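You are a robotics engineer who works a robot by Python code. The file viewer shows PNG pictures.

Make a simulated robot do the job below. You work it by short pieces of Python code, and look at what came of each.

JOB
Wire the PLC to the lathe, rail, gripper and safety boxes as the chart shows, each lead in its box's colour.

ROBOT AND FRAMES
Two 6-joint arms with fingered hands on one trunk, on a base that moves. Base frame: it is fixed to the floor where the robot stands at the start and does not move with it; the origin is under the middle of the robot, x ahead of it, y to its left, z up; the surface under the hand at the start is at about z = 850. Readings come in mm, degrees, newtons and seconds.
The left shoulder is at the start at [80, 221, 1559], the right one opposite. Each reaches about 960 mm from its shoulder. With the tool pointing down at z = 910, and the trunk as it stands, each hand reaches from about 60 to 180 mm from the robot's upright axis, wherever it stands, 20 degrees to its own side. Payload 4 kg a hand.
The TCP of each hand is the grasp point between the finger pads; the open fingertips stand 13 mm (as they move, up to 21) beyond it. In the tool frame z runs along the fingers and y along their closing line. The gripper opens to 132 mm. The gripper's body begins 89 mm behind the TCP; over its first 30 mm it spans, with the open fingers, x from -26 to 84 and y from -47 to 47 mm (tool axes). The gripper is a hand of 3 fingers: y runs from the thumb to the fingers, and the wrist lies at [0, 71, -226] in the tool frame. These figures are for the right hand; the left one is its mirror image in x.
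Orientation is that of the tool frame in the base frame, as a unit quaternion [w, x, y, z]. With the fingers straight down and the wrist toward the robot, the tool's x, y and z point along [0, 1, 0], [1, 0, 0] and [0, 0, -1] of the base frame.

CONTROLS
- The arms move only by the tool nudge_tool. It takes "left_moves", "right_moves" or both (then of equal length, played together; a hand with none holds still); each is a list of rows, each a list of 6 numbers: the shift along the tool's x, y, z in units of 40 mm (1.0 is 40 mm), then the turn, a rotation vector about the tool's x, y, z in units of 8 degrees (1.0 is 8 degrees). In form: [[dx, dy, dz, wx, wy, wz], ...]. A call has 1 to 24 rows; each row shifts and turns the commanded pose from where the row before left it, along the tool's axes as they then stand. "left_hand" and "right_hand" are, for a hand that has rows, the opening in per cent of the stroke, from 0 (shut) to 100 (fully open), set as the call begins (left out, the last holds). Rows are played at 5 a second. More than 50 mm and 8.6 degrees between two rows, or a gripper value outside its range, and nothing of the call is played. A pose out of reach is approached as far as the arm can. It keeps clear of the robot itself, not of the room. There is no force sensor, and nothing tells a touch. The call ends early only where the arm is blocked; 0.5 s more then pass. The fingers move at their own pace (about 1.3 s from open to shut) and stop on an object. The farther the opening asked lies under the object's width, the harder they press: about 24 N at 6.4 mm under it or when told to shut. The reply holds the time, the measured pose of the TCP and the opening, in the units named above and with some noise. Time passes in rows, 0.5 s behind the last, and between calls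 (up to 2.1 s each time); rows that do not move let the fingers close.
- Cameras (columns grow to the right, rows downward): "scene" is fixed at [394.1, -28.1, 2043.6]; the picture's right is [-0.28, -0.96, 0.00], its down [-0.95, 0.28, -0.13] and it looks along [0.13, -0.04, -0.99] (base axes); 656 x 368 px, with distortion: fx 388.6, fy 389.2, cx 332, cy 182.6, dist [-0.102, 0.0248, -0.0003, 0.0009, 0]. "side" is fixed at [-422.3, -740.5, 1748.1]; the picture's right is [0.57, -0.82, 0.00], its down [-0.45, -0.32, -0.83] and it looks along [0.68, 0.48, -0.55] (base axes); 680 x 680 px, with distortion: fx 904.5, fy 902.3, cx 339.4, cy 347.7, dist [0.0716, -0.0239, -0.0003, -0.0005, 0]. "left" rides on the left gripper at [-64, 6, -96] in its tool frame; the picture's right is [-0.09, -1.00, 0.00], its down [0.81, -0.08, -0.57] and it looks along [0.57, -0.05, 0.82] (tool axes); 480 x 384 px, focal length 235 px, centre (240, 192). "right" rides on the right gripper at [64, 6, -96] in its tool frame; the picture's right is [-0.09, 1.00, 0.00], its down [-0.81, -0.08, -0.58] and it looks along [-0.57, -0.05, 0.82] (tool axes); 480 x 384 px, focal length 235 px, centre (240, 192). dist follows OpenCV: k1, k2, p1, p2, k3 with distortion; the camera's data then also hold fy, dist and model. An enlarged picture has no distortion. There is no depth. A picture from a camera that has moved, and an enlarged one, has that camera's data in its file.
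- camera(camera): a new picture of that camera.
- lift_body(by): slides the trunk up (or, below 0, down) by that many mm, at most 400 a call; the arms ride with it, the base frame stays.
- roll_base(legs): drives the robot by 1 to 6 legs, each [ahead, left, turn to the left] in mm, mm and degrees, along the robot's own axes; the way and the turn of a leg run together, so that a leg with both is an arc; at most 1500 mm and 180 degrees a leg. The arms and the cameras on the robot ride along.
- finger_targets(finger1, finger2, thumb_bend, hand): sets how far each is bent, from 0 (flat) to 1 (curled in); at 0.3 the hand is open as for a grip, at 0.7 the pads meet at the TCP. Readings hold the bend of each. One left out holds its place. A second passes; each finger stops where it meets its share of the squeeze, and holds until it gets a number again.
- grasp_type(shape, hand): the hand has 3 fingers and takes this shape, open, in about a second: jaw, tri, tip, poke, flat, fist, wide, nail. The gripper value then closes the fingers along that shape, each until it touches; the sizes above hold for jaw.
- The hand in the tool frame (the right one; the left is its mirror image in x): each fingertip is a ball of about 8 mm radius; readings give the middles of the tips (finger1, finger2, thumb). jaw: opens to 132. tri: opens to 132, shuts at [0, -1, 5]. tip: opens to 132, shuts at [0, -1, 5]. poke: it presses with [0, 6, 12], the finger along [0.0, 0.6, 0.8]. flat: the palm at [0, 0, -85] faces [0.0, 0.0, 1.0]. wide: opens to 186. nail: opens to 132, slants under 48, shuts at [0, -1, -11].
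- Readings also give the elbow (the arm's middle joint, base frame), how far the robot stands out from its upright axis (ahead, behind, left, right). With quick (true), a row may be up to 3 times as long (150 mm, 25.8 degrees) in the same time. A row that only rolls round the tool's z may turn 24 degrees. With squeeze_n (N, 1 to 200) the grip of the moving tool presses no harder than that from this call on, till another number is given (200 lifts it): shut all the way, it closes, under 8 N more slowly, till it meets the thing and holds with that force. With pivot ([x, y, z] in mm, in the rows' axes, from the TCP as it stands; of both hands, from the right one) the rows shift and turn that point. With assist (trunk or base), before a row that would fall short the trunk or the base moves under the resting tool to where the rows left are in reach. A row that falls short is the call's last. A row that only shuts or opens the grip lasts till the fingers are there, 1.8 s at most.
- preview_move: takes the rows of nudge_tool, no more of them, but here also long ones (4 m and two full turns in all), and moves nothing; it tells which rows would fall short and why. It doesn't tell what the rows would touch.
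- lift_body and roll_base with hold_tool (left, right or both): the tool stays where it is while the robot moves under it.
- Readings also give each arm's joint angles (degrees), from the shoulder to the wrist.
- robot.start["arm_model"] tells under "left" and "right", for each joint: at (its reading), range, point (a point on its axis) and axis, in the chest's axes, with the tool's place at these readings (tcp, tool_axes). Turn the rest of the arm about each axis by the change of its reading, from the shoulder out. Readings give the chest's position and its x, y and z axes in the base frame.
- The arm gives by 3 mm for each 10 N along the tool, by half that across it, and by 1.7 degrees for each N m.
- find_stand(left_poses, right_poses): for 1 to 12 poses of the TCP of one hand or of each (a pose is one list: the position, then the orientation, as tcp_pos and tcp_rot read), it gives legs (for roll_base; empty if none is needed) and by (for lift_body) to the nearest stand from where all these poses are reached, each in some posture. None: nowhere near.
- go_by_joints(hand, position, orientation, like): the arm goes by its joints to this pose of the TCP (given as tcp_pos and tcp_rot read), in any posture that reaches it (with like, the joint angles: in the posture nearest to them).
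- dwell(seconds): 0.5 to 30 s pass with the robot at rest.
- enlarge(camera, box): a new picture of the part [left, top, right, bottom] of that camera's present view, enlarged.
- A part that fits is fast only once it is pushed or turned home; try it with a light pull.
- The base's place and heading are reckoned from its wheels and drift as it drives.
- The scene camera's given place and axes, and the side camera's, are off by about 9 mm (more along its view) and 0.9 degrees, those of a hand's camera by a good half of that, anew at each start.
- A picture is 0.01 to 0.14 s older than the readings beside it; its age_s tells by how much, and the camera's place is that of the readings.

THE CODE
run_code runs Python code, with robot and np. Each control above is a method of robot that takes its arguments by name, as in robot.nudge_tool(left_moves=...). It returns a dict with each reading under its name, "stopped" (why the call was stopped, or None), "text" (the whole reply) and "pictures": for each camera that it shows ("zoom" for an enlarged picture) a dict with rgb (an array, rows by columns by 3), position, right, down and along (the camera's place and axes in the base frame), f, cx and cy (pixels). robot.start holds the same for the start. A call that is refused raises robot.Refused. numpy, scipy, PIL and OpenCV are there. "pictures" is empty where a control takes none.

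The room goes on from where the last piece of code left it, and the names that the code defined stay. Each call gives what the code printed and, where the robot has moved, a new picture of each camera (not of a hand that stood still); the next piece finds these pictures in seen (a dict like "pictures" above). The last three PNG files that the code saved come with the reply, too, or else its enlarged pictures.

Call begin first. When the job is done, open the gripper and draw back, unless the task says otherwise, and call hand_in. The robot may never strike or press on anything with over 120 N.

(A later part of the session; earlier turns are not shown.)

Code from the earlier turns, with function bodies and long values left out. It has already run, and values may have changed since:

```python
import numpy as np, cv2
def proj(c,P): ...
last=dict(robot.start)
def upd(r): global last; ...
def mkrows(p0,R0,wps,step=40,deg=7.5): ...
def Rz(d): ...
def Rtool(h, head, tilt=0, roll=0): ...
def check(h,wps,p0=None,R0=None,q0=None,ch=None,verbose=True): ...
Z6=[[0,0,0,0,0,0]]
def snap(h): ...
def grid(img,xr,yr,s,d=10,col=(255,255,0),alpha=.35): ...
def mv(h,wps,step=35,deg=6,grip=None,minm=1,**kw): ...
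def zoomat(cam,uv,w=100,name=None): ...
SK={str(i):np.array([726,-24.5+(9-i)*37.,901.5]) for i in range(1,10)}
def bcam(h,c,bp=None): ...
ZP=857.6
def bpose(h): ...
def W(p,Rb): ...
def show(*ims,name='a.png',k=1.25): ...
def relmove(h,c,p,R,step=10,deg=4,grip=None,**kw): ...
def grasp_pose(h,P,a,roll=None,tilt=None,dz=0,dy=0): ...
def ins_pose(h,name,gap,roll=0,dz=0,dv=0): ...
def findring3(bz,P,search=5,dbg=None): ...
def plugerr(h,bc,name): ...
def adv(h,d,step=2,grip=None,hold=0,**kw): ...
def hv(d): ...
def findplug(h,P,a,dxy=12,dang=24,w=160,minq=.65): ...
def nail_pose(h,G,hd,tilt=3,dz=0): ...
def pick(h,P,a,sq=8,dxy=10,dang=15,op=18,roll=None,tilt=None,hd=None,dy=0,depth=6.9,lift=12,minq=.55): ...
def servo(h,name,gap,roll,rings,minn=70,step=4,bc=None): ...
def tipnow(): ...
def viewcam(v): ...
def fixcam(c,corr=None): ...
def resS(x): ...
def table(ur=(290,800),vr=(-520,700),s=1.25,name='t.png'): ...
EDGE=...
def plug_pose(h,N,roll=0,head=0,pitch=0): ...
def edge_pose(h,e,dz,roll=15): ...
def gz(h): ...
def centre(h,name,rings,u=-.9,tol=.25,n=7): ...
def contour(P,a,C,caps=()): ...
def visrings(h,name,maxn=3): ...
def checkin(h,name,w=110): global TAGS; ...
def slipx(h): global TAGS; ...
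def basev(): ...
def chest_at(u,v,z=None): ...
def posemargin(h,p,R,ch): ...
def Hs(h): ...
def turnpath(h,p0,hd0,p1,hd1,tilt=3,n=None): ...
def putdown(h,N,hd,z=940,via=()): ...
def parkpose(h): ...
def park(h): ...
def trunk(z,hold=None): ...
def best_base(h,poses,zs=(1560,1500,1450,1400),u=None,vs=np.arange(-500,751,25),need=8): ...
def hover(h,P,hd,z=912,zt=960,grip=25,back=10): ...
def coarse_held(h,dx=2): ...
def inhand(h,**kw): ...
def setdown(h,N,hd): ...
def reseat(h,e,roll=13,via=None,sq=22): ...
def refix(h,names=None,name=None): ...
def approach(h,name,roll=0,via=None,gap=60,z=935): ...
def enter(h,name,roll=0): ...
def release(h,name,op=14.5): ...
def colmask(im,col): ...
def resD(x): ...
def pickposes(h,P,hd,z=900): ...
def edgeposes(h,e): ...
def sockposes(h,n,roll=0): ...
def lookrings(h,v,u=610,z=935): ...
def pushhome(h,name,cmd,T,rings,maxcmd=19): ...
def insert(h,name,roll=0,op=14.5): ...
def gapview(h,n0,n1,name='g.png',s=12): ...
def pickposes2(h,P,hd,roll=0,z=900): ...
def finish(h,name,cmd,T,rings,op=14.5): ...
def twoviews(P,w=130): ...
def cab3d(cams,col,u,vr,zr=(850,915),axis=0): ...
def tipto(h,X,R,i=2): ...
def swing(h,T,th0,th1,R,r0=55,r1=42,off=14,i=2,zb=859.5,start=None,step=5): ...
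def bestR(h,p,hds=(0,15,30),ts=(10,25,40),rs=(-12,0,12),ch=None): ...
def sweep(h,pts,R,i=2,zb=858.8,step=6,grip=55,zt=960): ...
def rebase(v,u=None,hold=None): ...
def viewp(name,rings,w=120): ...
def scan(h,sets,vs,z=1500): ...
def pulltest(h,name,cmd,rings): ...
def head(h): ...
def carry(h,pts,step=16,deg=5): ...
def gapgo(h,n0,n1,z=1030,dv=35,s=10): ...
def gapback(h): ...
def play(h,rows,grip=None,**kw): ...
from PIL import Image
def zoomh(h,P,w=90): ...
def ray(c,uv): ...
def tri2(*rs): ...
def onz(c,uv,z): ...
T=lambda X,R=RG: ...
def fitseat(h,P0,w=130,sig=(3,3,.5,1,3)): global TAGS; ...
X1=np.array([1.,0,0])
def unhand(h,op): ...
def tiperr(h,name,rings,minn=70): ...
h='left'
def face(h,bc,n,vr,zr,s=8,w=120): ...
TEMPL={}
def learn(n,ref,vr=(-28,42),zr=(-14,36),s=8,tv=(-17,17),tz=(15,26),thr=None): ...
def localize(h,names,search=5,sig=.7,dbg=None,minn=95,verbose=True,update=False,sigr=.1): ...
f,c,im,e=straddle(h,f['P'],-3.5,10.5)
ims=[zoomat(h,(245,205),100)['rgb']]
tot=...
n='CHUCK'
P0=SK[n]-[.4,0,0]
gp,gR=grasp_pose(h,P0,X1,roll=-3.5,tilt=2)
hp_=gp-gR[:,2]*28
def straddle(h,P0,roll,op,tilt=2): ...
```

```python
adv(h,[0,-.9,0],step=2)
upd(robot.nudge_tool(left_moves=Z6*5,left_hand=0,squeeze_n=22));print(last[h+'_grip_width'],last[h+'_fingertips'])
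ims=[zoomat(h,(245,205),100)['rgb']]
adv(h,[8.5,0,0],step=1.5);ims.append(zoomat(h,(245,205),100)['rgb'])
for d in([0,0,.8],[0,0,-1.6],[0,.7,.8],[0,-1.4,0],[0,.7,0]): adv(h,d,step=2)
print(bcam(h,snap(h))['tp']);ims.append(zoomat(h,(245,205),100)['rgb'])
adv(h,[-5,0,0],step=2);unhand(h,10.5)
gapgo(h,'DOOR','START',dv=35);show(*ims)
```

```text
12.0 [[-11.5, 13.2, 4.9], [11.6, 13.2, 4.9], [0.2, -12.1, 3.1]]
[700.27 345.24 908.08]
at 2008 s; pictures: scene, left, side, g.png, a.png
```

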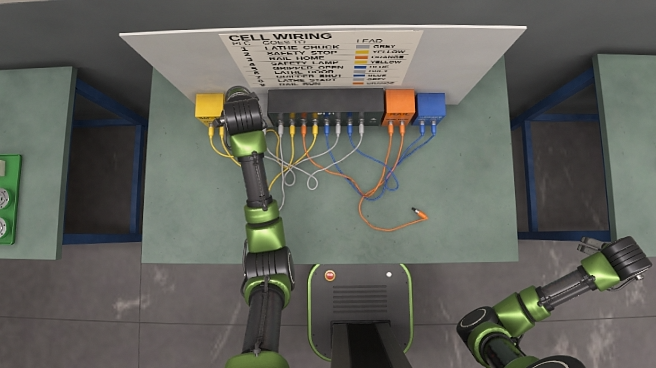

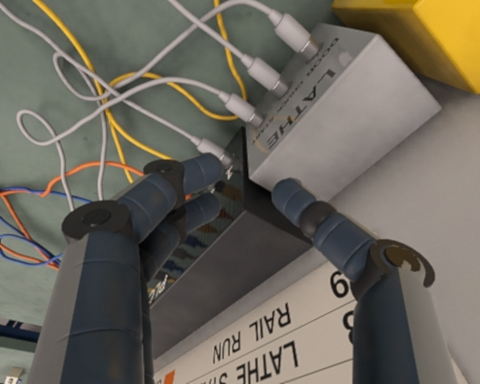

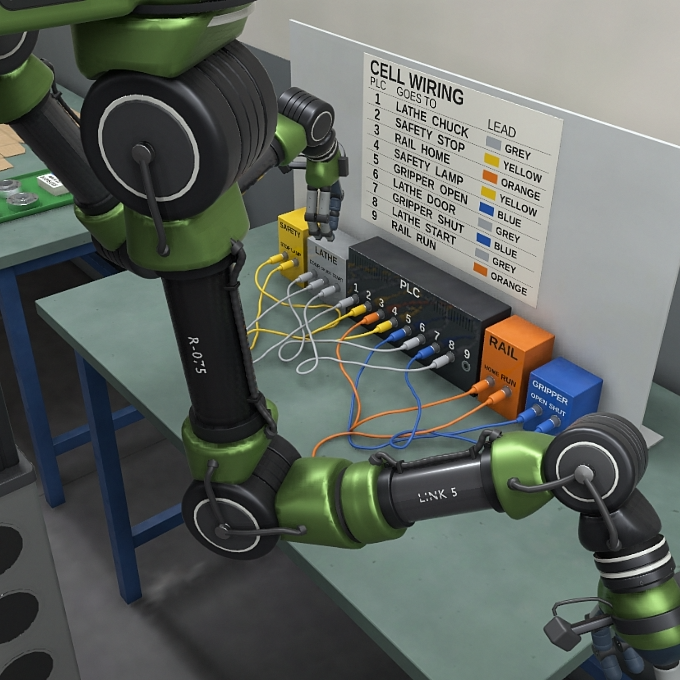

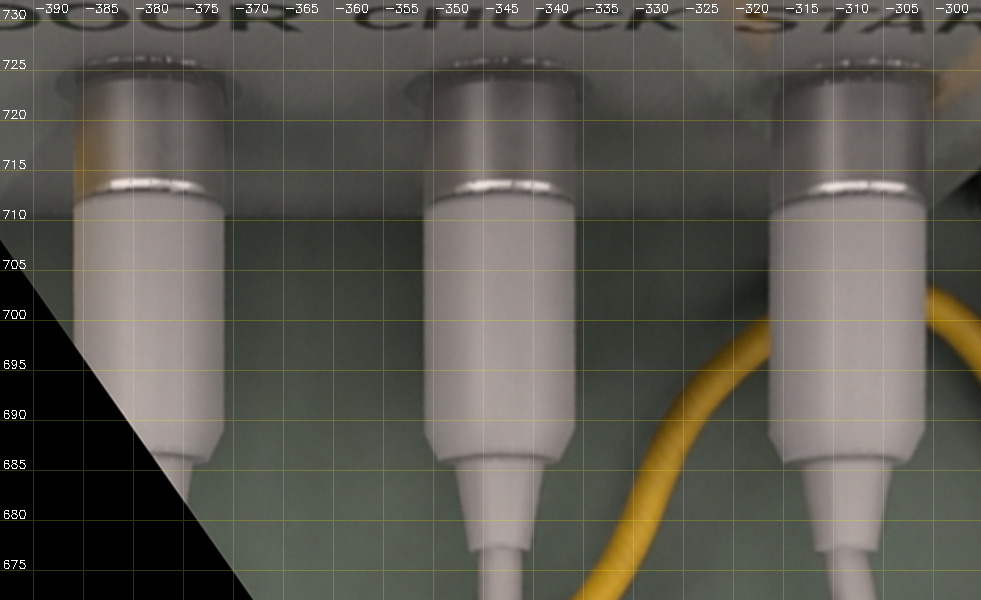

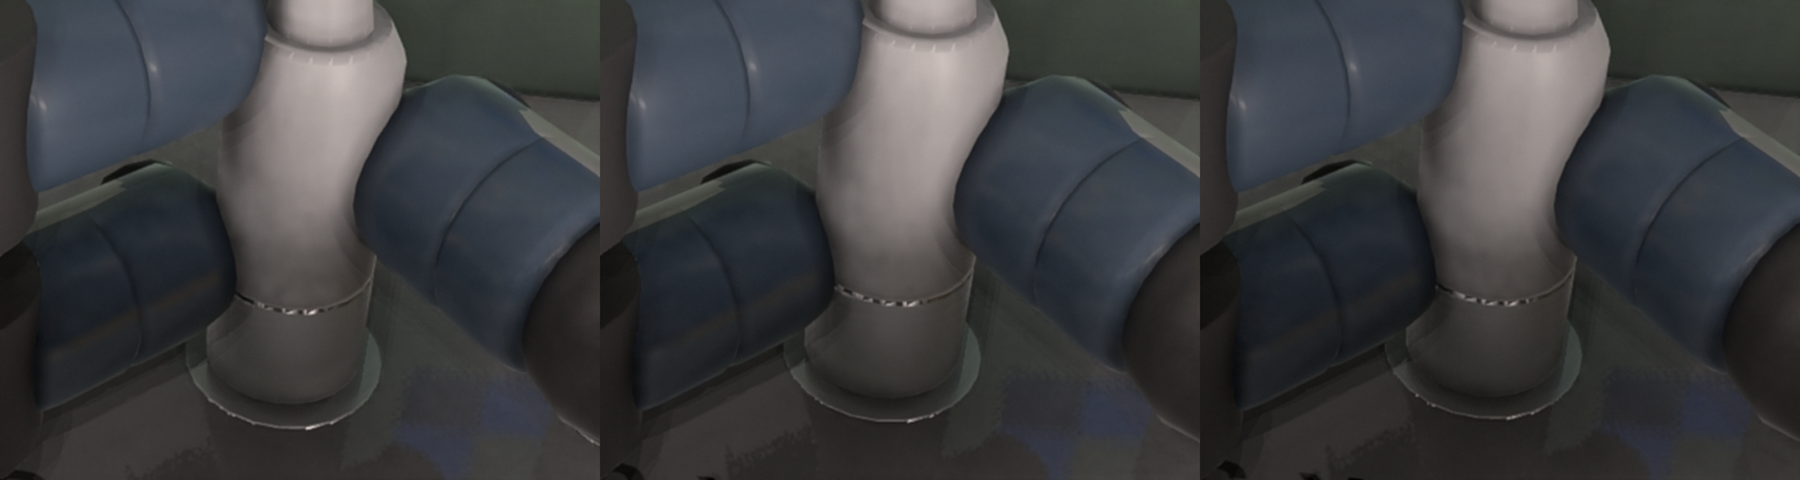

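```python
gapback(h);park(h);trunk(1525);rebase(110)
table((330,780),(-300,200),2.2,'t.png')
```

```text
base [  49.58  110.94 1523.7 ] [81.5, 93.5, -15.4] None
at 2016 s; pictures: scene, right, left, side, t.png
```

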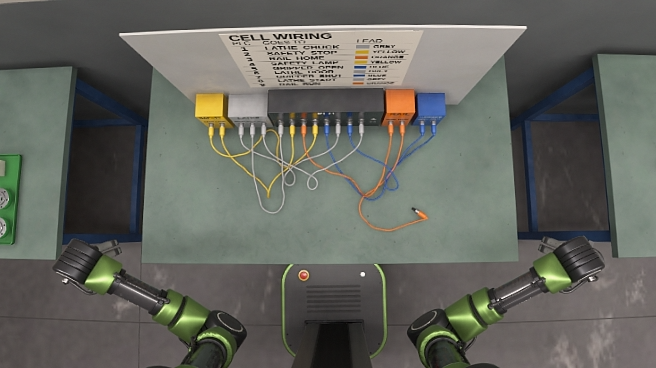

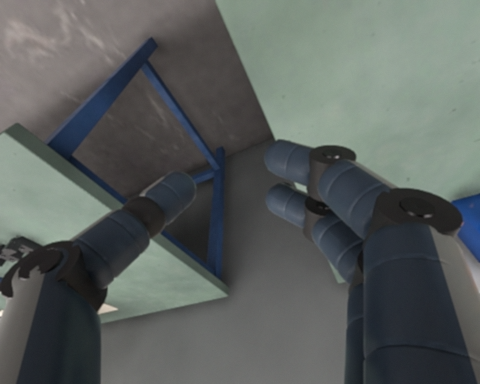

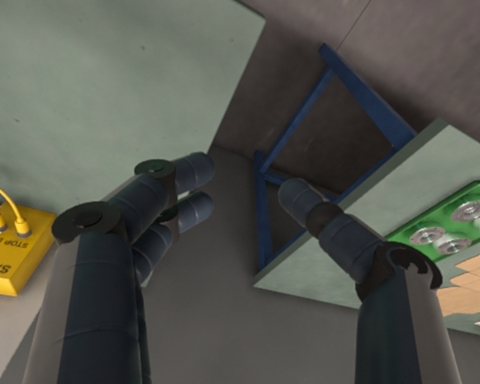

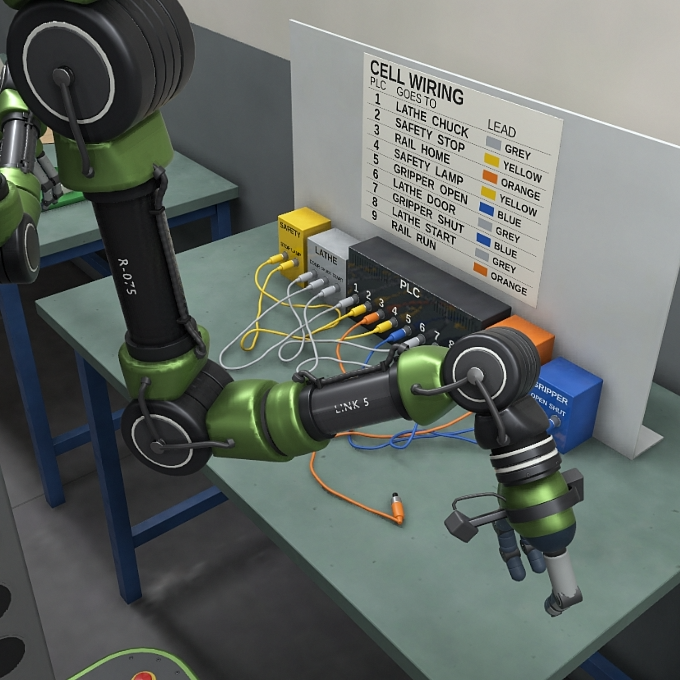

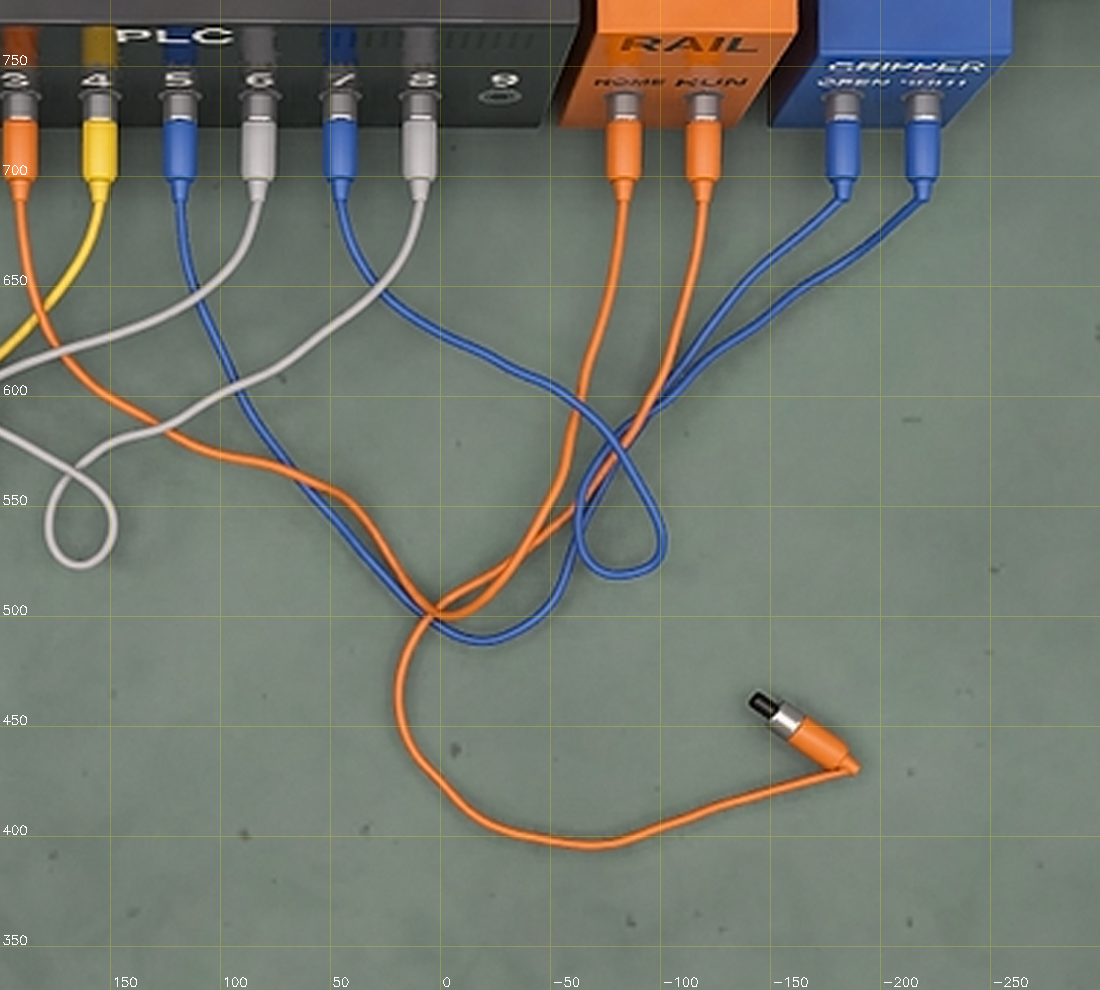

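```python
h='right'
lookrings(h,-24,u=615,z=965)
P=[457,-151.5];hd=55
hover(h,P,hd,z=915,zt=965)
f,c,im=findplug(h,P,hv(hd),12,15,170,.55);show(im)
```

```text
rings {'9': (9.56, 158)} d [ 1.34  1.93  0.01  0.01 -0.03  0.02] chi 0.16
  frame -15.94 [ 2.44  1.3  -0.01]
plug [ 456.99 -152.4   858.2 ] (54.7, 0.1) coarse 0.73 inl 0.89 167
at 2023 s; pictures: scene, right, side, a.png
```

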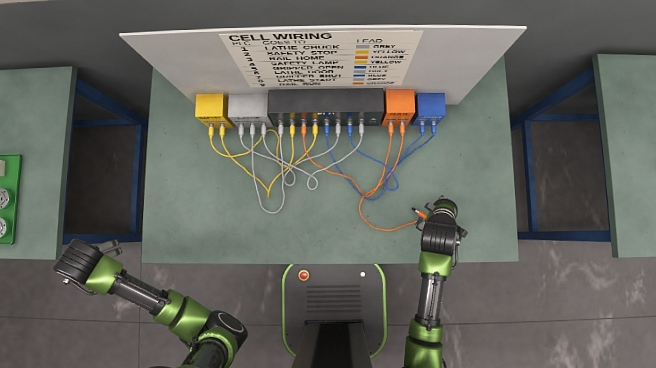

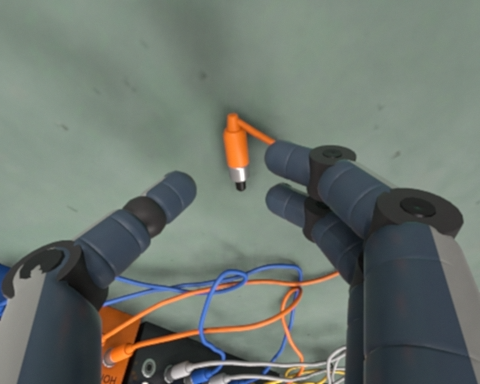

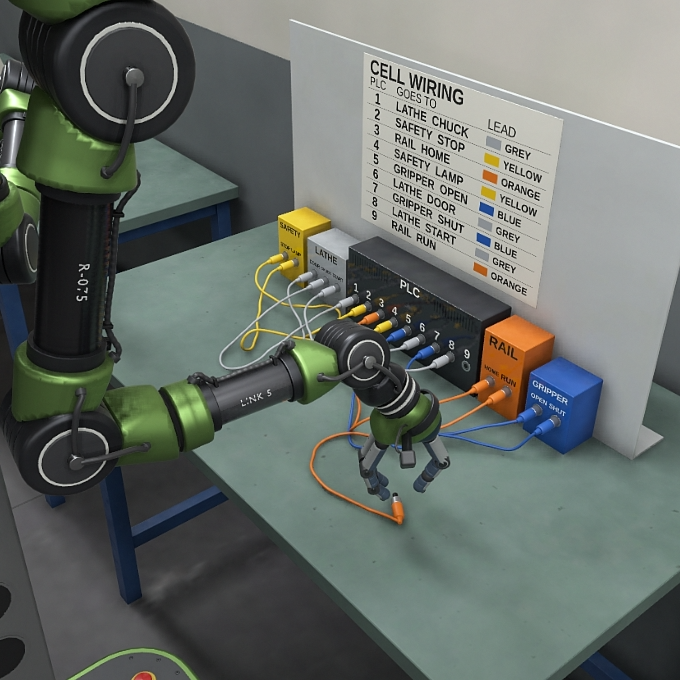

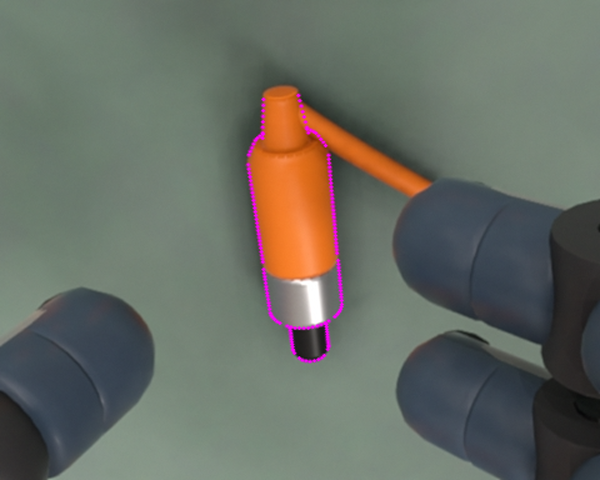

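```python
a=f['a'].copy();a[2]=0;a/=np.linalg.norm(a);Pn=np.array([f['P'][0],f['P'][1],ZP]);B=Pn-44*a
def cage(th,dz=0):
    a2=Rz(th)@a;return grasp_pose(h,B+(44+19)*a2,a2,dz=dz+.6)
wp=[W(*cage(th)) for th in np.arange(0,-56,-5)];print(check(h,[W(*cage(0,22))]+wp+[W(*cage(-55,25))]))
relmove(h,c,*cage(0,22),step=15,deg=6,grip=15)
f,c,im=findplug(h,f['P'],f['a'],6,6,150,.5)
relmove(h,c,*cage(0),step=6);upd(robot.dwell(seconds=.5));a0=zoomat(h,(238,175),150)['rgb']
play(h,mkrows(*cage(0),[cage(th) for th in np.arange(-5,-56,-5)],4,3));upd(robot.dwell(seconds=.5));a1=zoomat(h,(238,175),150)['rgb']
adv(h,[0,0,25],step=8);upd(robot.dwell(seconds=.5));show(a0,a1,zoomat(h,(238,160),150)['rgb'])
```

```text
right worst margin (26.7, 6, array([ 382.11, -285.88,  907.27])) jump 5.9 end q [  2.57  -7.4    0.    98.65 -38.4  -87.71 -90.32]
(26.7, array([  2.57,  -7.4 ,   0.  ,  98.65, -38.4 , -87.71, -90.32]))
plug [ 456.45 -152.4   858.07] (54.6, -0.8) coarse 0.8 inl 0.94 171
at 2034 s; pictures: scene, right, side, a.png
```

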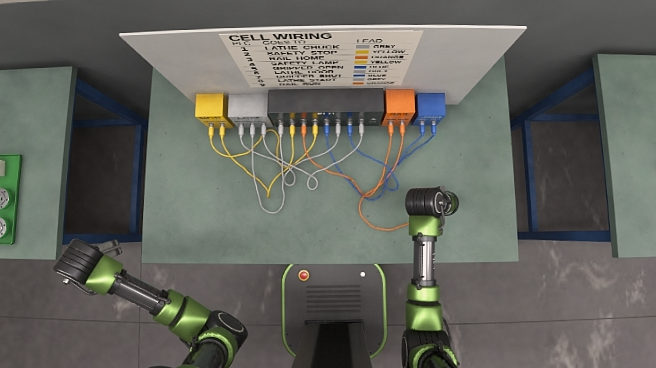

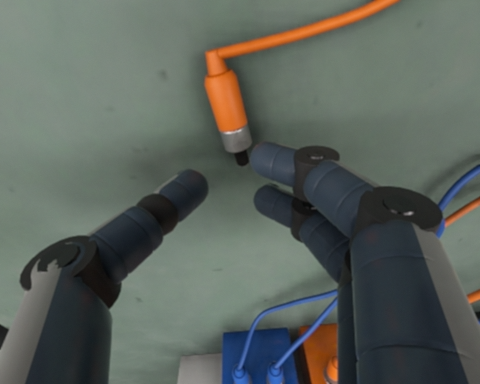

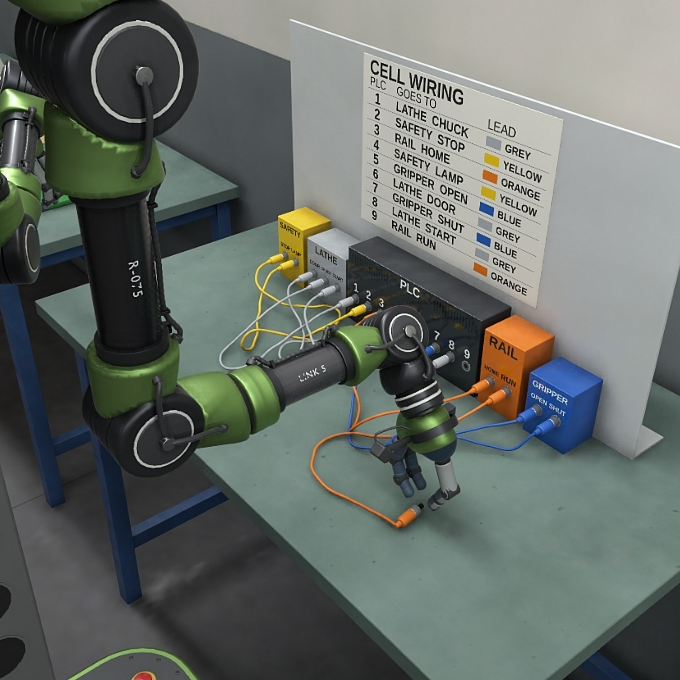

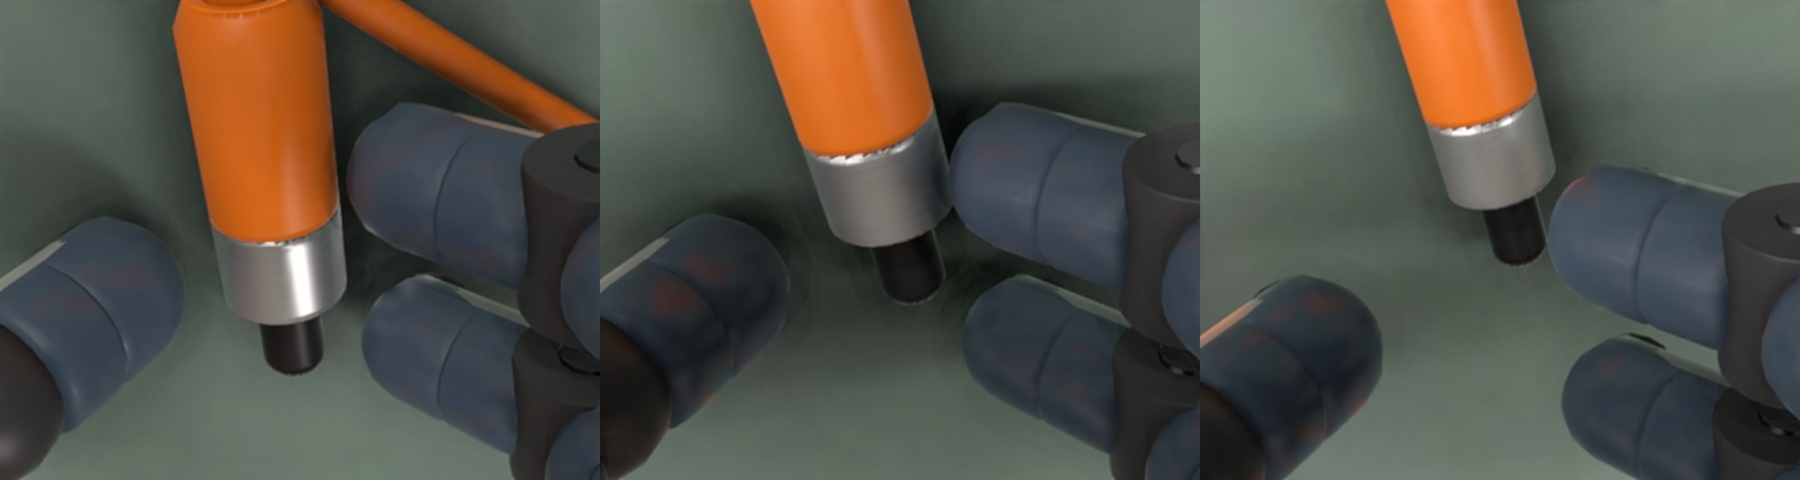

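```python
f,c,im=findplug(h,B+38*hv(5),hv(10),12,15,170,.5)
a=f['a'].copy();a[2]=0;a/=np.linalg.norm(a);Pn=np.array([f['P'][0],f['P'][1],ZP]);B=Pn-44*a
def cage(th,dz=0):
    a2=Rz(th)@a;return grasp_pose(h,B+(44+15)*a2,a2,dz=dz+.6)
print(check(h,[W(*cage(0,22))]+[W(*cage(th)) for th in np.arange(0,-25,-4)]))
relmove(h,c,*cage(0,20),step=10,deg=5)
f,c,im=findplug(h,f['P'],f['a'],6,6,150,.5)
relmove(h,c,*cage(0),step=6)
play(h,mkrows(*cage(0),[cage(th) for th in np.arange(-4,-25,-4)],4,3));adv(h,[0,0,25],step=8);upd(robot.dwell(seconds=.5))
f,c,im=findplug(h,B+43*(Rz(-20)@a),Rz(-18)@a,10,12,170,.5);show(im)
```

```text
plug [ 466.98 -185.07  858.09] (7.8, -1.2) coarse 0.86 inl 0.95 158
right worst margin (21.9, 5, array([ 387.76, -317.76,  865.2 ])) jump 3.1 end q [  4.64  -6.17   0.    93.27 -38.13 -93.06 -76.88]
(21.9, array([  4.64,  -6.17,   0.  ,  93.27, -38.13, -93.06, -76.88]))
plug [ 466.34 -185.6   858.22] (7.8, -1.1) coarse 0.83 inl 0.89 169
plug [ 462.55 -197.17  858.11] (-5.3, -1.5) coarse 0.79 inl 0.93 150
at 2042 s; pictures: scene, right, side, a.png
```

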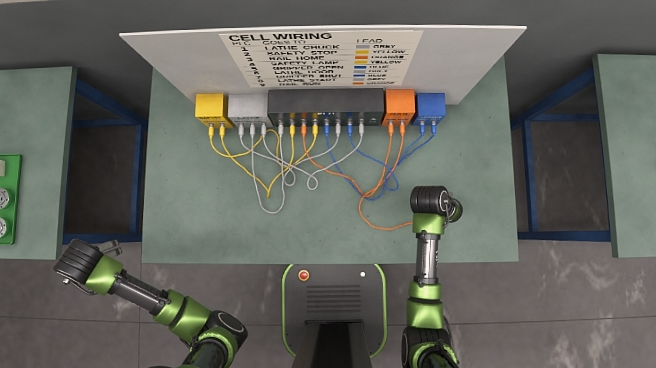

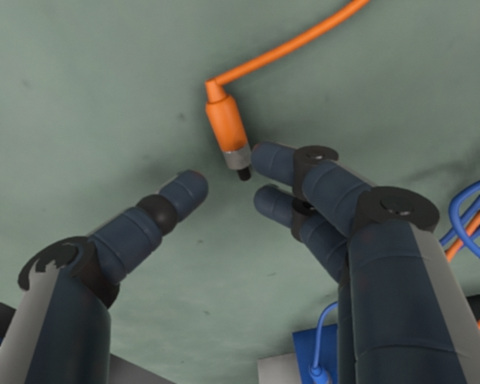

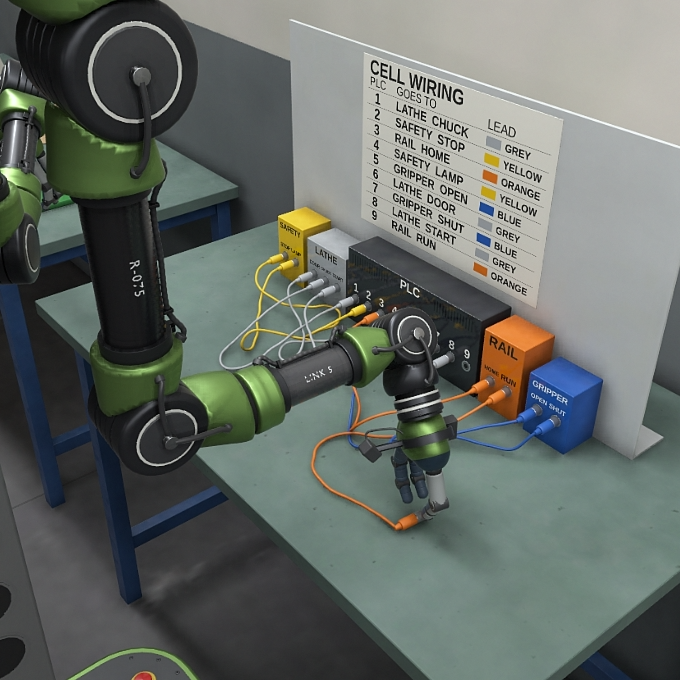

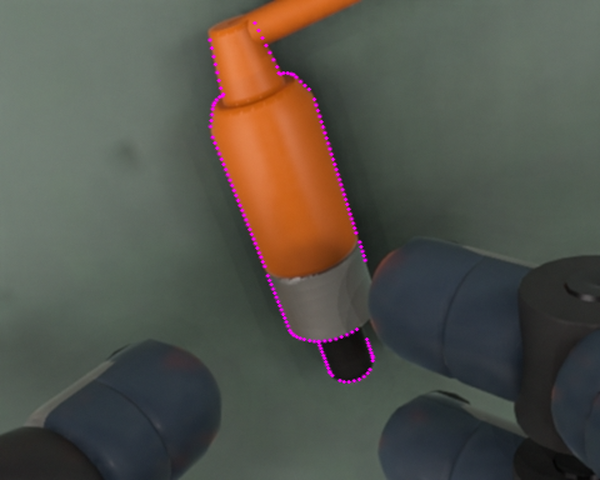

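```python
print(EDGE);scan(h,{'PLCR':edgeposes(h,'PLCR'),'RAILR':edgeposes(h,'RAILR'),'9':sockposes(h,'9',14)},[60,110,160,210],1524)
pick(h,f['P'],f['a'],sq=6,op=17,lift=12)
```

```text
{'SAFL': (497, 979.5, 1), 'SAFR': (415, 979.5, -1), 'PLCL': (279.5, 999.5, 1), 'PLCR': (-47, 999.5, -1), 'RAILR': (-136, 989.5, -1), 'GRIPR': (-231, 958.5, -1), 'GRIPR2': (-234.0, 958.5, -1)}
PLCR [(60, 6), (110, 7), (160, 9), (210, 12)]
RAILR [(60, 10), (110, 12), (160, 15), (210, 18)]
9 [(60, 16), (110, 18), (160, 20), (210, 22)]
plug [ 462.54 -197.15  858.16] (-5.3, -1.3) coarse 0.81 inl 0.93 149
plug [ 463.03 -197.01  858.66] (-5.4, -1.1) coarse 0.85 inl 0.97 165
plug [ 462.96 -197.1   858.  ] (-5.3, -1.0) coarse 0.83 inl 0.96 163
 in tool [-22.86   0.49   8.63] [0.   0.65 6.98] err [-0.4   0.93  0.51]
plug [ 461.45 -196.95  857.85] (-5.4, -1.1) coarse 0.87 inl 0.95 163
 in tool [-22.32  -0.28   8.43] [ 0.   -0.34  6.8 ] err [ 0.15 -0.09  0.34]
held: nut [-22.23  -0.3    8.7 ] tip [-34.19   0.05   9.67] yaw 1.7 pitch 4.6 inl 0.93 107 w 11.3
[[12.5, 11.5, 5.5], [-12.2, 13.6, 4.9], [0.5, -14.7, 3.9]]
at 2051 s; pictures: scene, right, side, a.png
```

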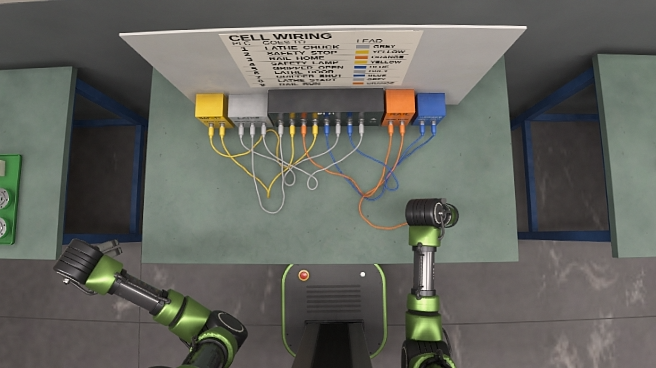

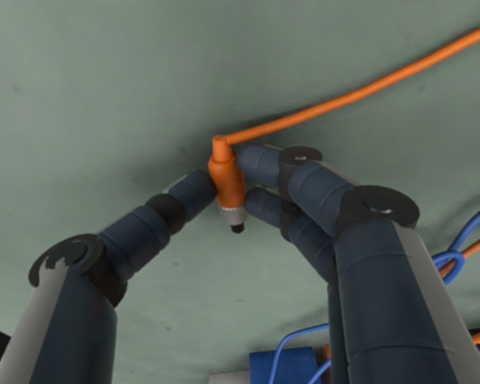

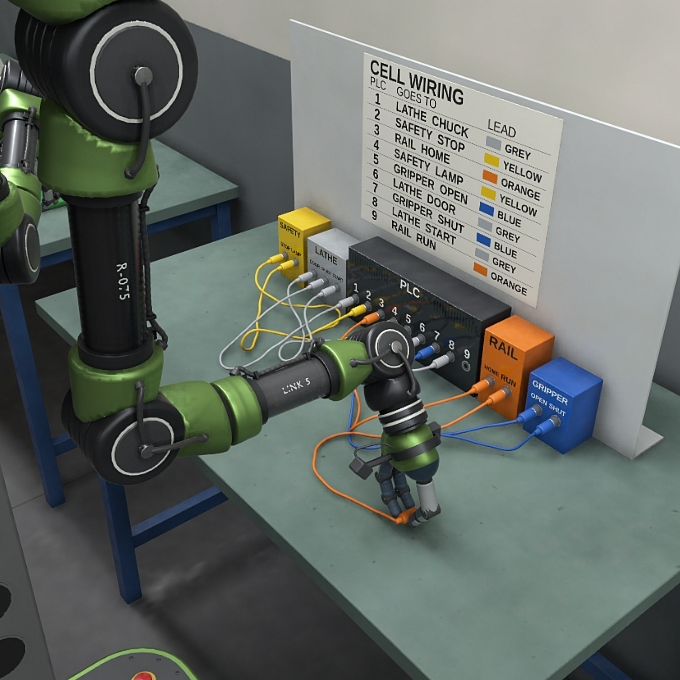

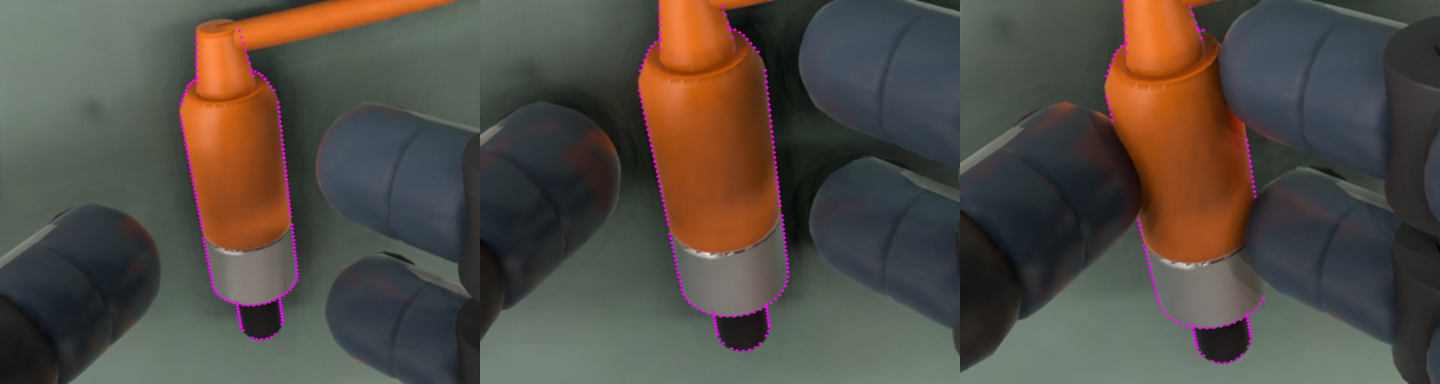

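```python
carry(h,[([540,-215,905],0),([630,-226,945],0)],step=14)
reseat(h,'GRIPR')
```

```text
at [540, -215, 905] gz 7.12 q 0.89 w 11.3 pitch 4.5
  at [630, -226, 945] gz 7.19 q 0.87 w 11.4 pitch 4.4
held: nut [-22.5   -0.54   8.98] tip [-34.46  -0.26   9.91] yaw 1.3 pitch 4.4 inl 0.89 109 w 11.4
  push 5 gz 6.24 q 0.89 w 11.2
  push 6 gz 5.68 q 0.93 w 11.1
  push 7 gz 4.97 q 0.92 w 11.1
  push 8 gz 4.92 q 0.93 w 11.1
  push 9 gz 4.78 q 0.91 w 11.2
  push 10 gz 4.61 q 0.9 w 11.3
  push 11 gz 4.32 q 0.87 w 11.6
held: nut [-22.21  -0.76   6.95] tip [-34.14  -0.81   8.32] yaw -0.2 pitch 6.6 inl 0.88 102 w 11.1
  gz 4.4 [[11.4, 11.7, 4.8], [-12.0, 11.3, 4.2], [0.3, -14.5, 3.5]]
at 2067 s; pictures: scene, right, side, r.png
```

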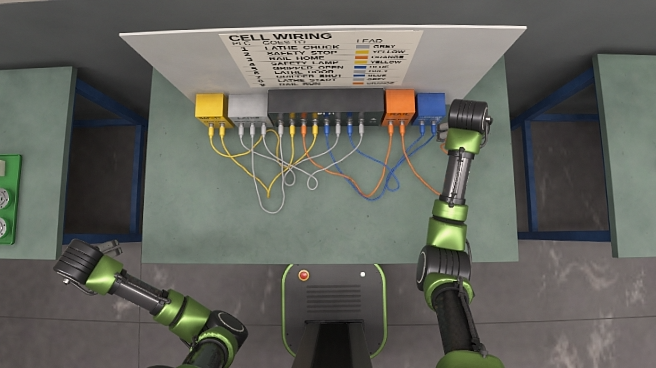

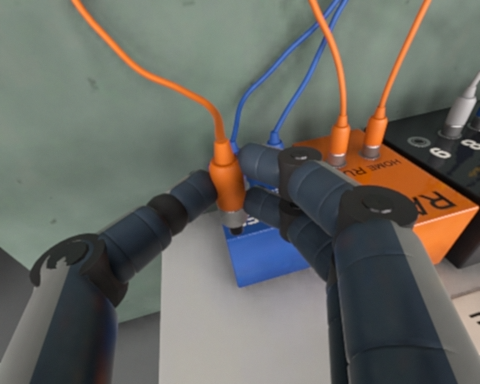

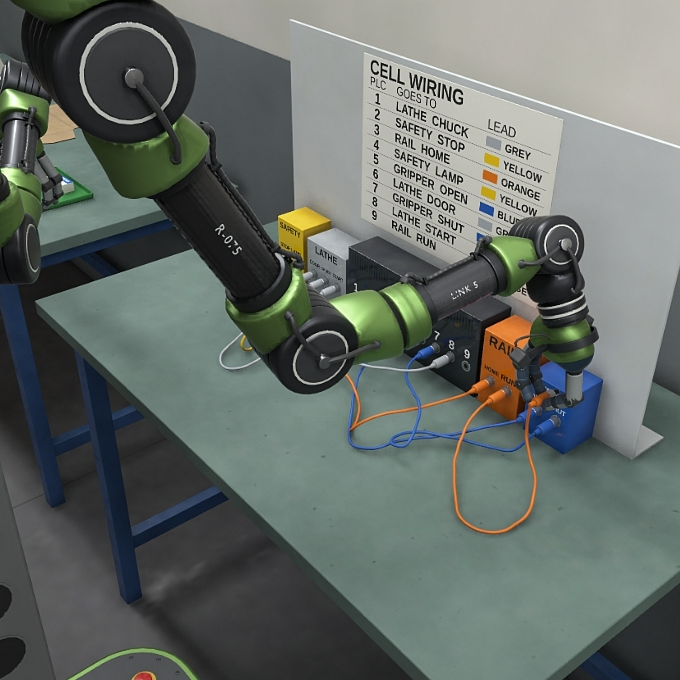

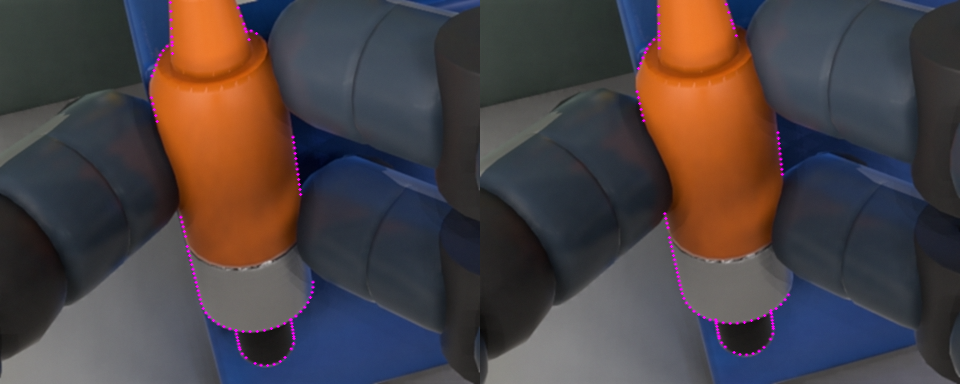

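```python
p,R=bpose(h)
mv(h,[W([655,-200,1010],Rtool(h,0,4,10)),W([660,-110,1020],Rtool(h,0,4,12)),W([660,-35,995],Rtool(h,0,5,13))],step=16,deg=5)
im=approach(h,'9',roll=13,z=960,gap=32)
ip,iR=ins_pose(h,'9',30,13);mv(h,[W(ip,iR)],step=6,deg=4)
im=inhand(h,sx=.15,w=130);print(gz(h))
bc,d=localize(h,['9'],minn=60);plugerr(h,bc,'9')
bk=bcam(h,snap(h));ref=face(h,bk,'9',(-28,42),(-14,36),w=140)
fr=findring3(bcam(h,zoomat(h,proj(bk,SK['9']),80),(bk['tp'],bk['tR'])),SK['9'],5,None);print(fr)
Image.fromarray(grid(ref,(-42,28),(-14,36),8,d=5,alpha=.2)).resize((1120,800)).save('g.png')
```

```text
held: nut [-22.25  -1.17   7.09] tip [-34.16  -1.27   8.51] yaw -0.5 pitch 6.8 inl 0.93 103 w 11.2
  gz 4.44
held: nut [-22.28  -1.18   7.12] tip [-34.2   -1.27   8.52] yaw -0.4 pitch 6.7 inl 0.93 103 w 11.2
4.506030601297029
rings {'9': (9.46, 158)} d [ 0.23  1.09  0.11  0.   -0.01  0.02] chi 0.57
nut-socket [-30.59   1.17   0.87] tip-socket [-18.59   1.16   0.9 ] axis (-0.0, 0.2)
{'P': array([723.2 , -25.03, 901.48]), 'score': 0.9688639044761658, 'r': np.float64(9.454994157564698), 'ri': np.float64(6.389815548951683), 'n': np.int64(158), 'dc': np.float64(0.049617624461107866)}
at 2075 s; pictures: scene, right, side, g.png
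```

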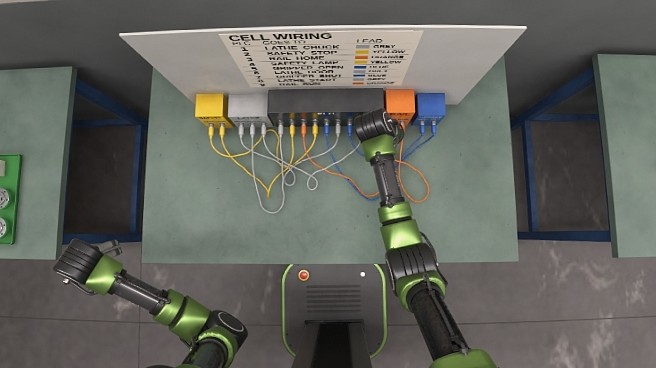

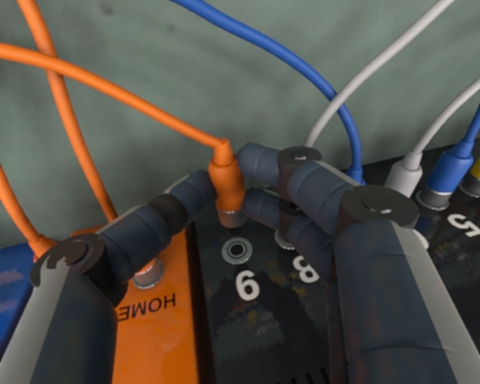

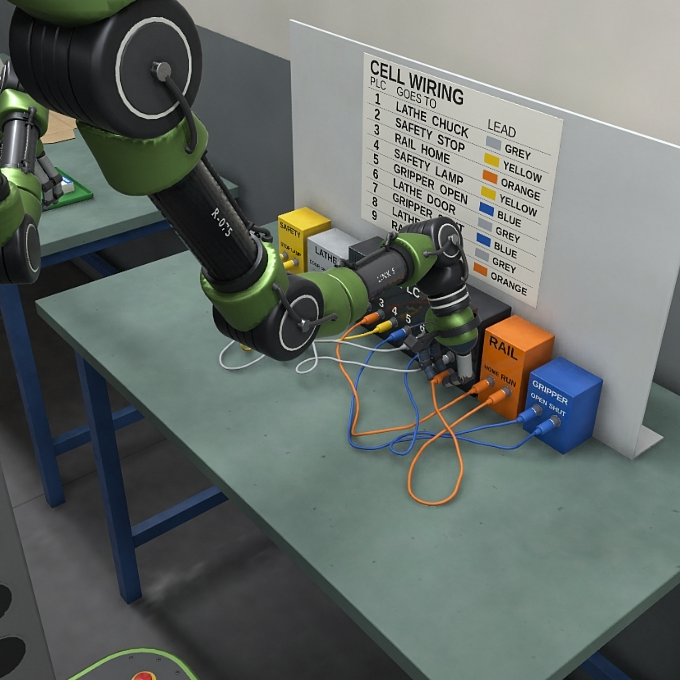

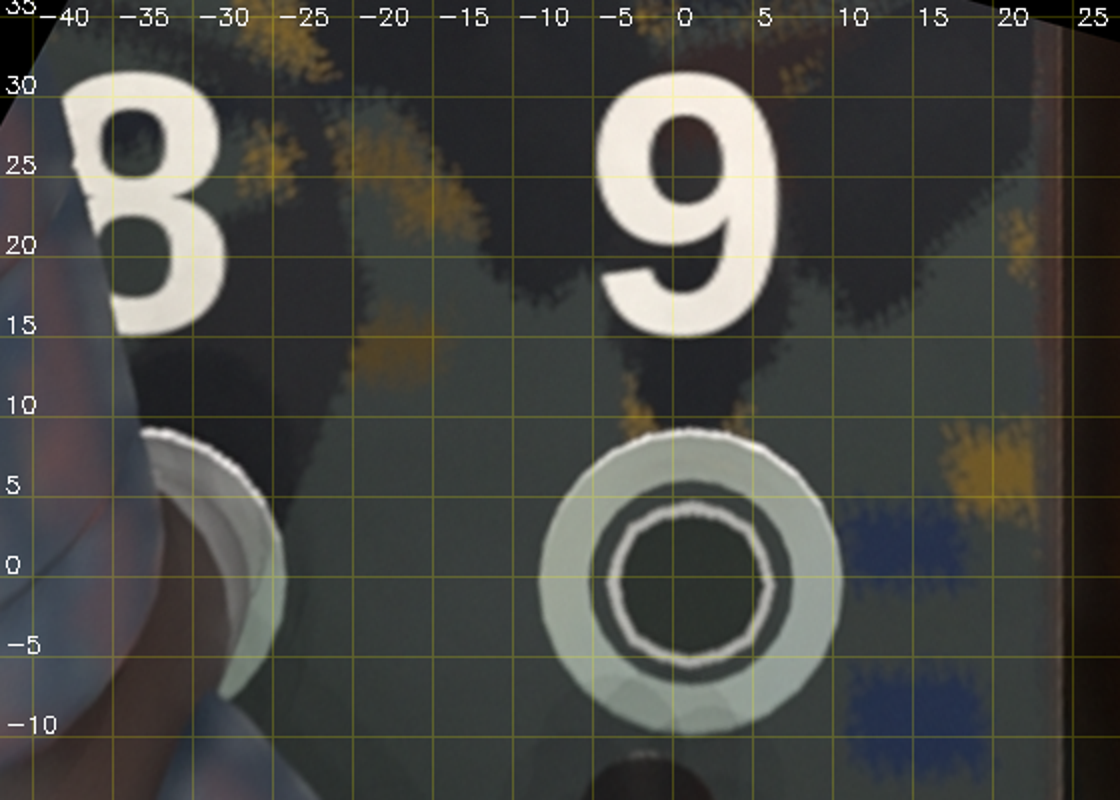

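```python
learn('9',ref,tv=(-9,7),tz=(13,33),thr=255);TEMPL['9']['off']=(fr['P']-SK['9'])[1:]
bc,d=localize(h,['9']);plugerr(h,bc,'9');print(visrings(h,'9'))
cmd,T_,rings,im0=enter(h,'9',13);show(im0,zoomat(h,(238,225),110)['rgb'])
```

```text
hole [-0.  0.] r 5.6016418797493195
landmark 9 1.0 d [0.25 1.1  0.12]
nut-socket [-30.57   1.17   0.87] tip-socket [-18.57   1.16   0.91] axis (-0.1, 0.2)
['9']
held: nut [-22.28  -1.19   7.11] tip [-34.2   -1.27   8.46] yaw -0.4 pitch 6.5 inl 0.94 103 w 11.2
landmark 9 1.0 d [-1.13  0.51 -0.39]
nut-socket [-28.39   1.69   0.84] tip-socket [-16.39   1.68   0.9 ] axis (-0.1, 0.3)
  rings ['9']
  centred [-0.75 -0.07 -0.11] n 2 rings 1
  cmd 2.0 tip [0.44 0.18 0.98]
  cmd 3.5 tip [1.56 0.03 0.58]
at 2081 s; pictures: scene, right, side, a.png
```

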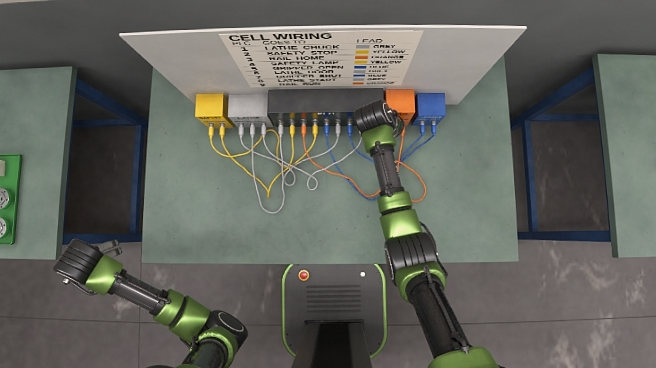

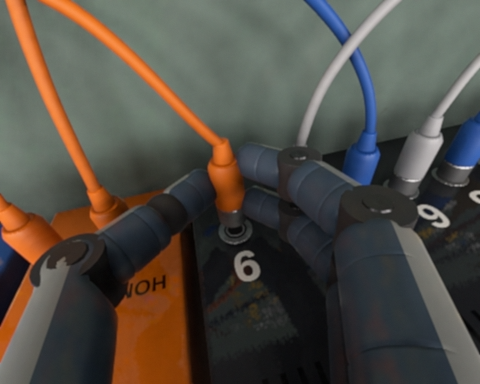

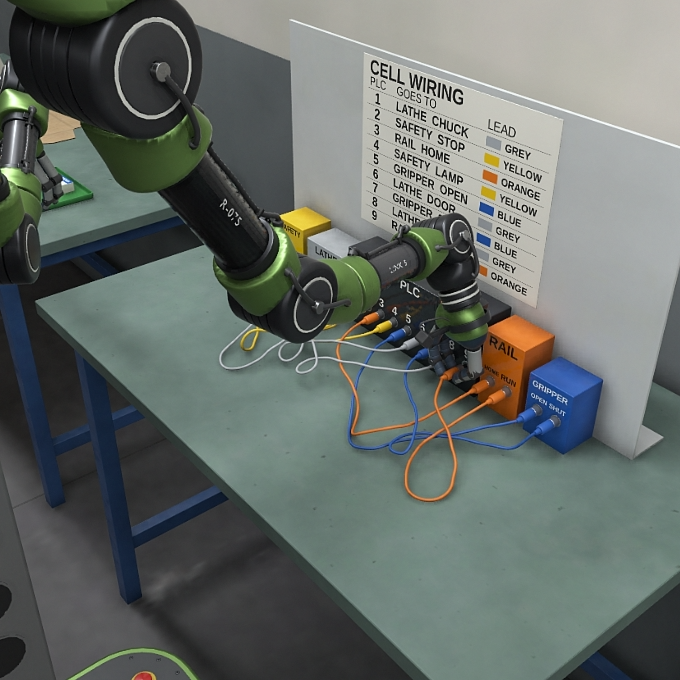

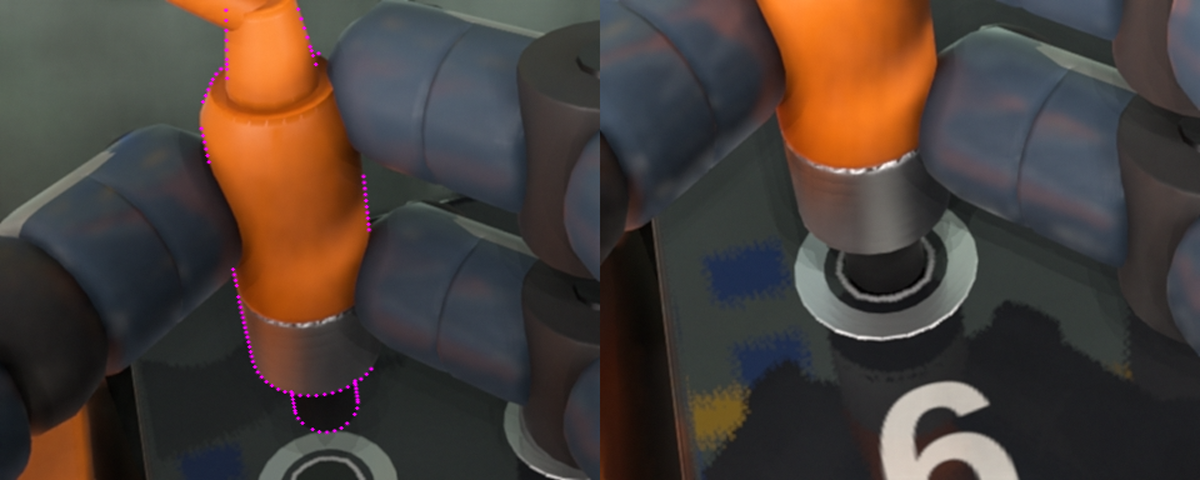

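```python
adv(h,[1.5,0,-.2],step=1.5);cmd+=1.5;T_,bc=tiperr(h,'9',rings);print(cmd,T_)
if T_[0]>2.2: finish(h,'9',cmd,T_,rings,op=13.5)
else: show(zoomat(h,(238,225),110)['rgb'])
```

```text
5.046160546110673 [ 3.26 -0.1  -0.33]
  cmd 8.0 tip [ 4.74 -0.24  0.24] 1
  cmd 11.0 tip [5.61 0.08 0.06] 1
  cmd 13.0 tip [ 7.64 -0.17 -0.58] 1
  cmd 15.0 tip [11.35  0.22 -1.16] 1
  cmd 17.0 tip [11.79  0.03 -0.18] 1
  slip -0.84 q 0.88
  pull: tip [10.52  0.02  1.29] 1
no rings
9 CHECK nut-socket [ 0.54 -0.15 -0.08] axis (-0.3, -0.4) inl 0.9 137 rings None
at 2094 s; pictures: scene, right, side, a.png
```

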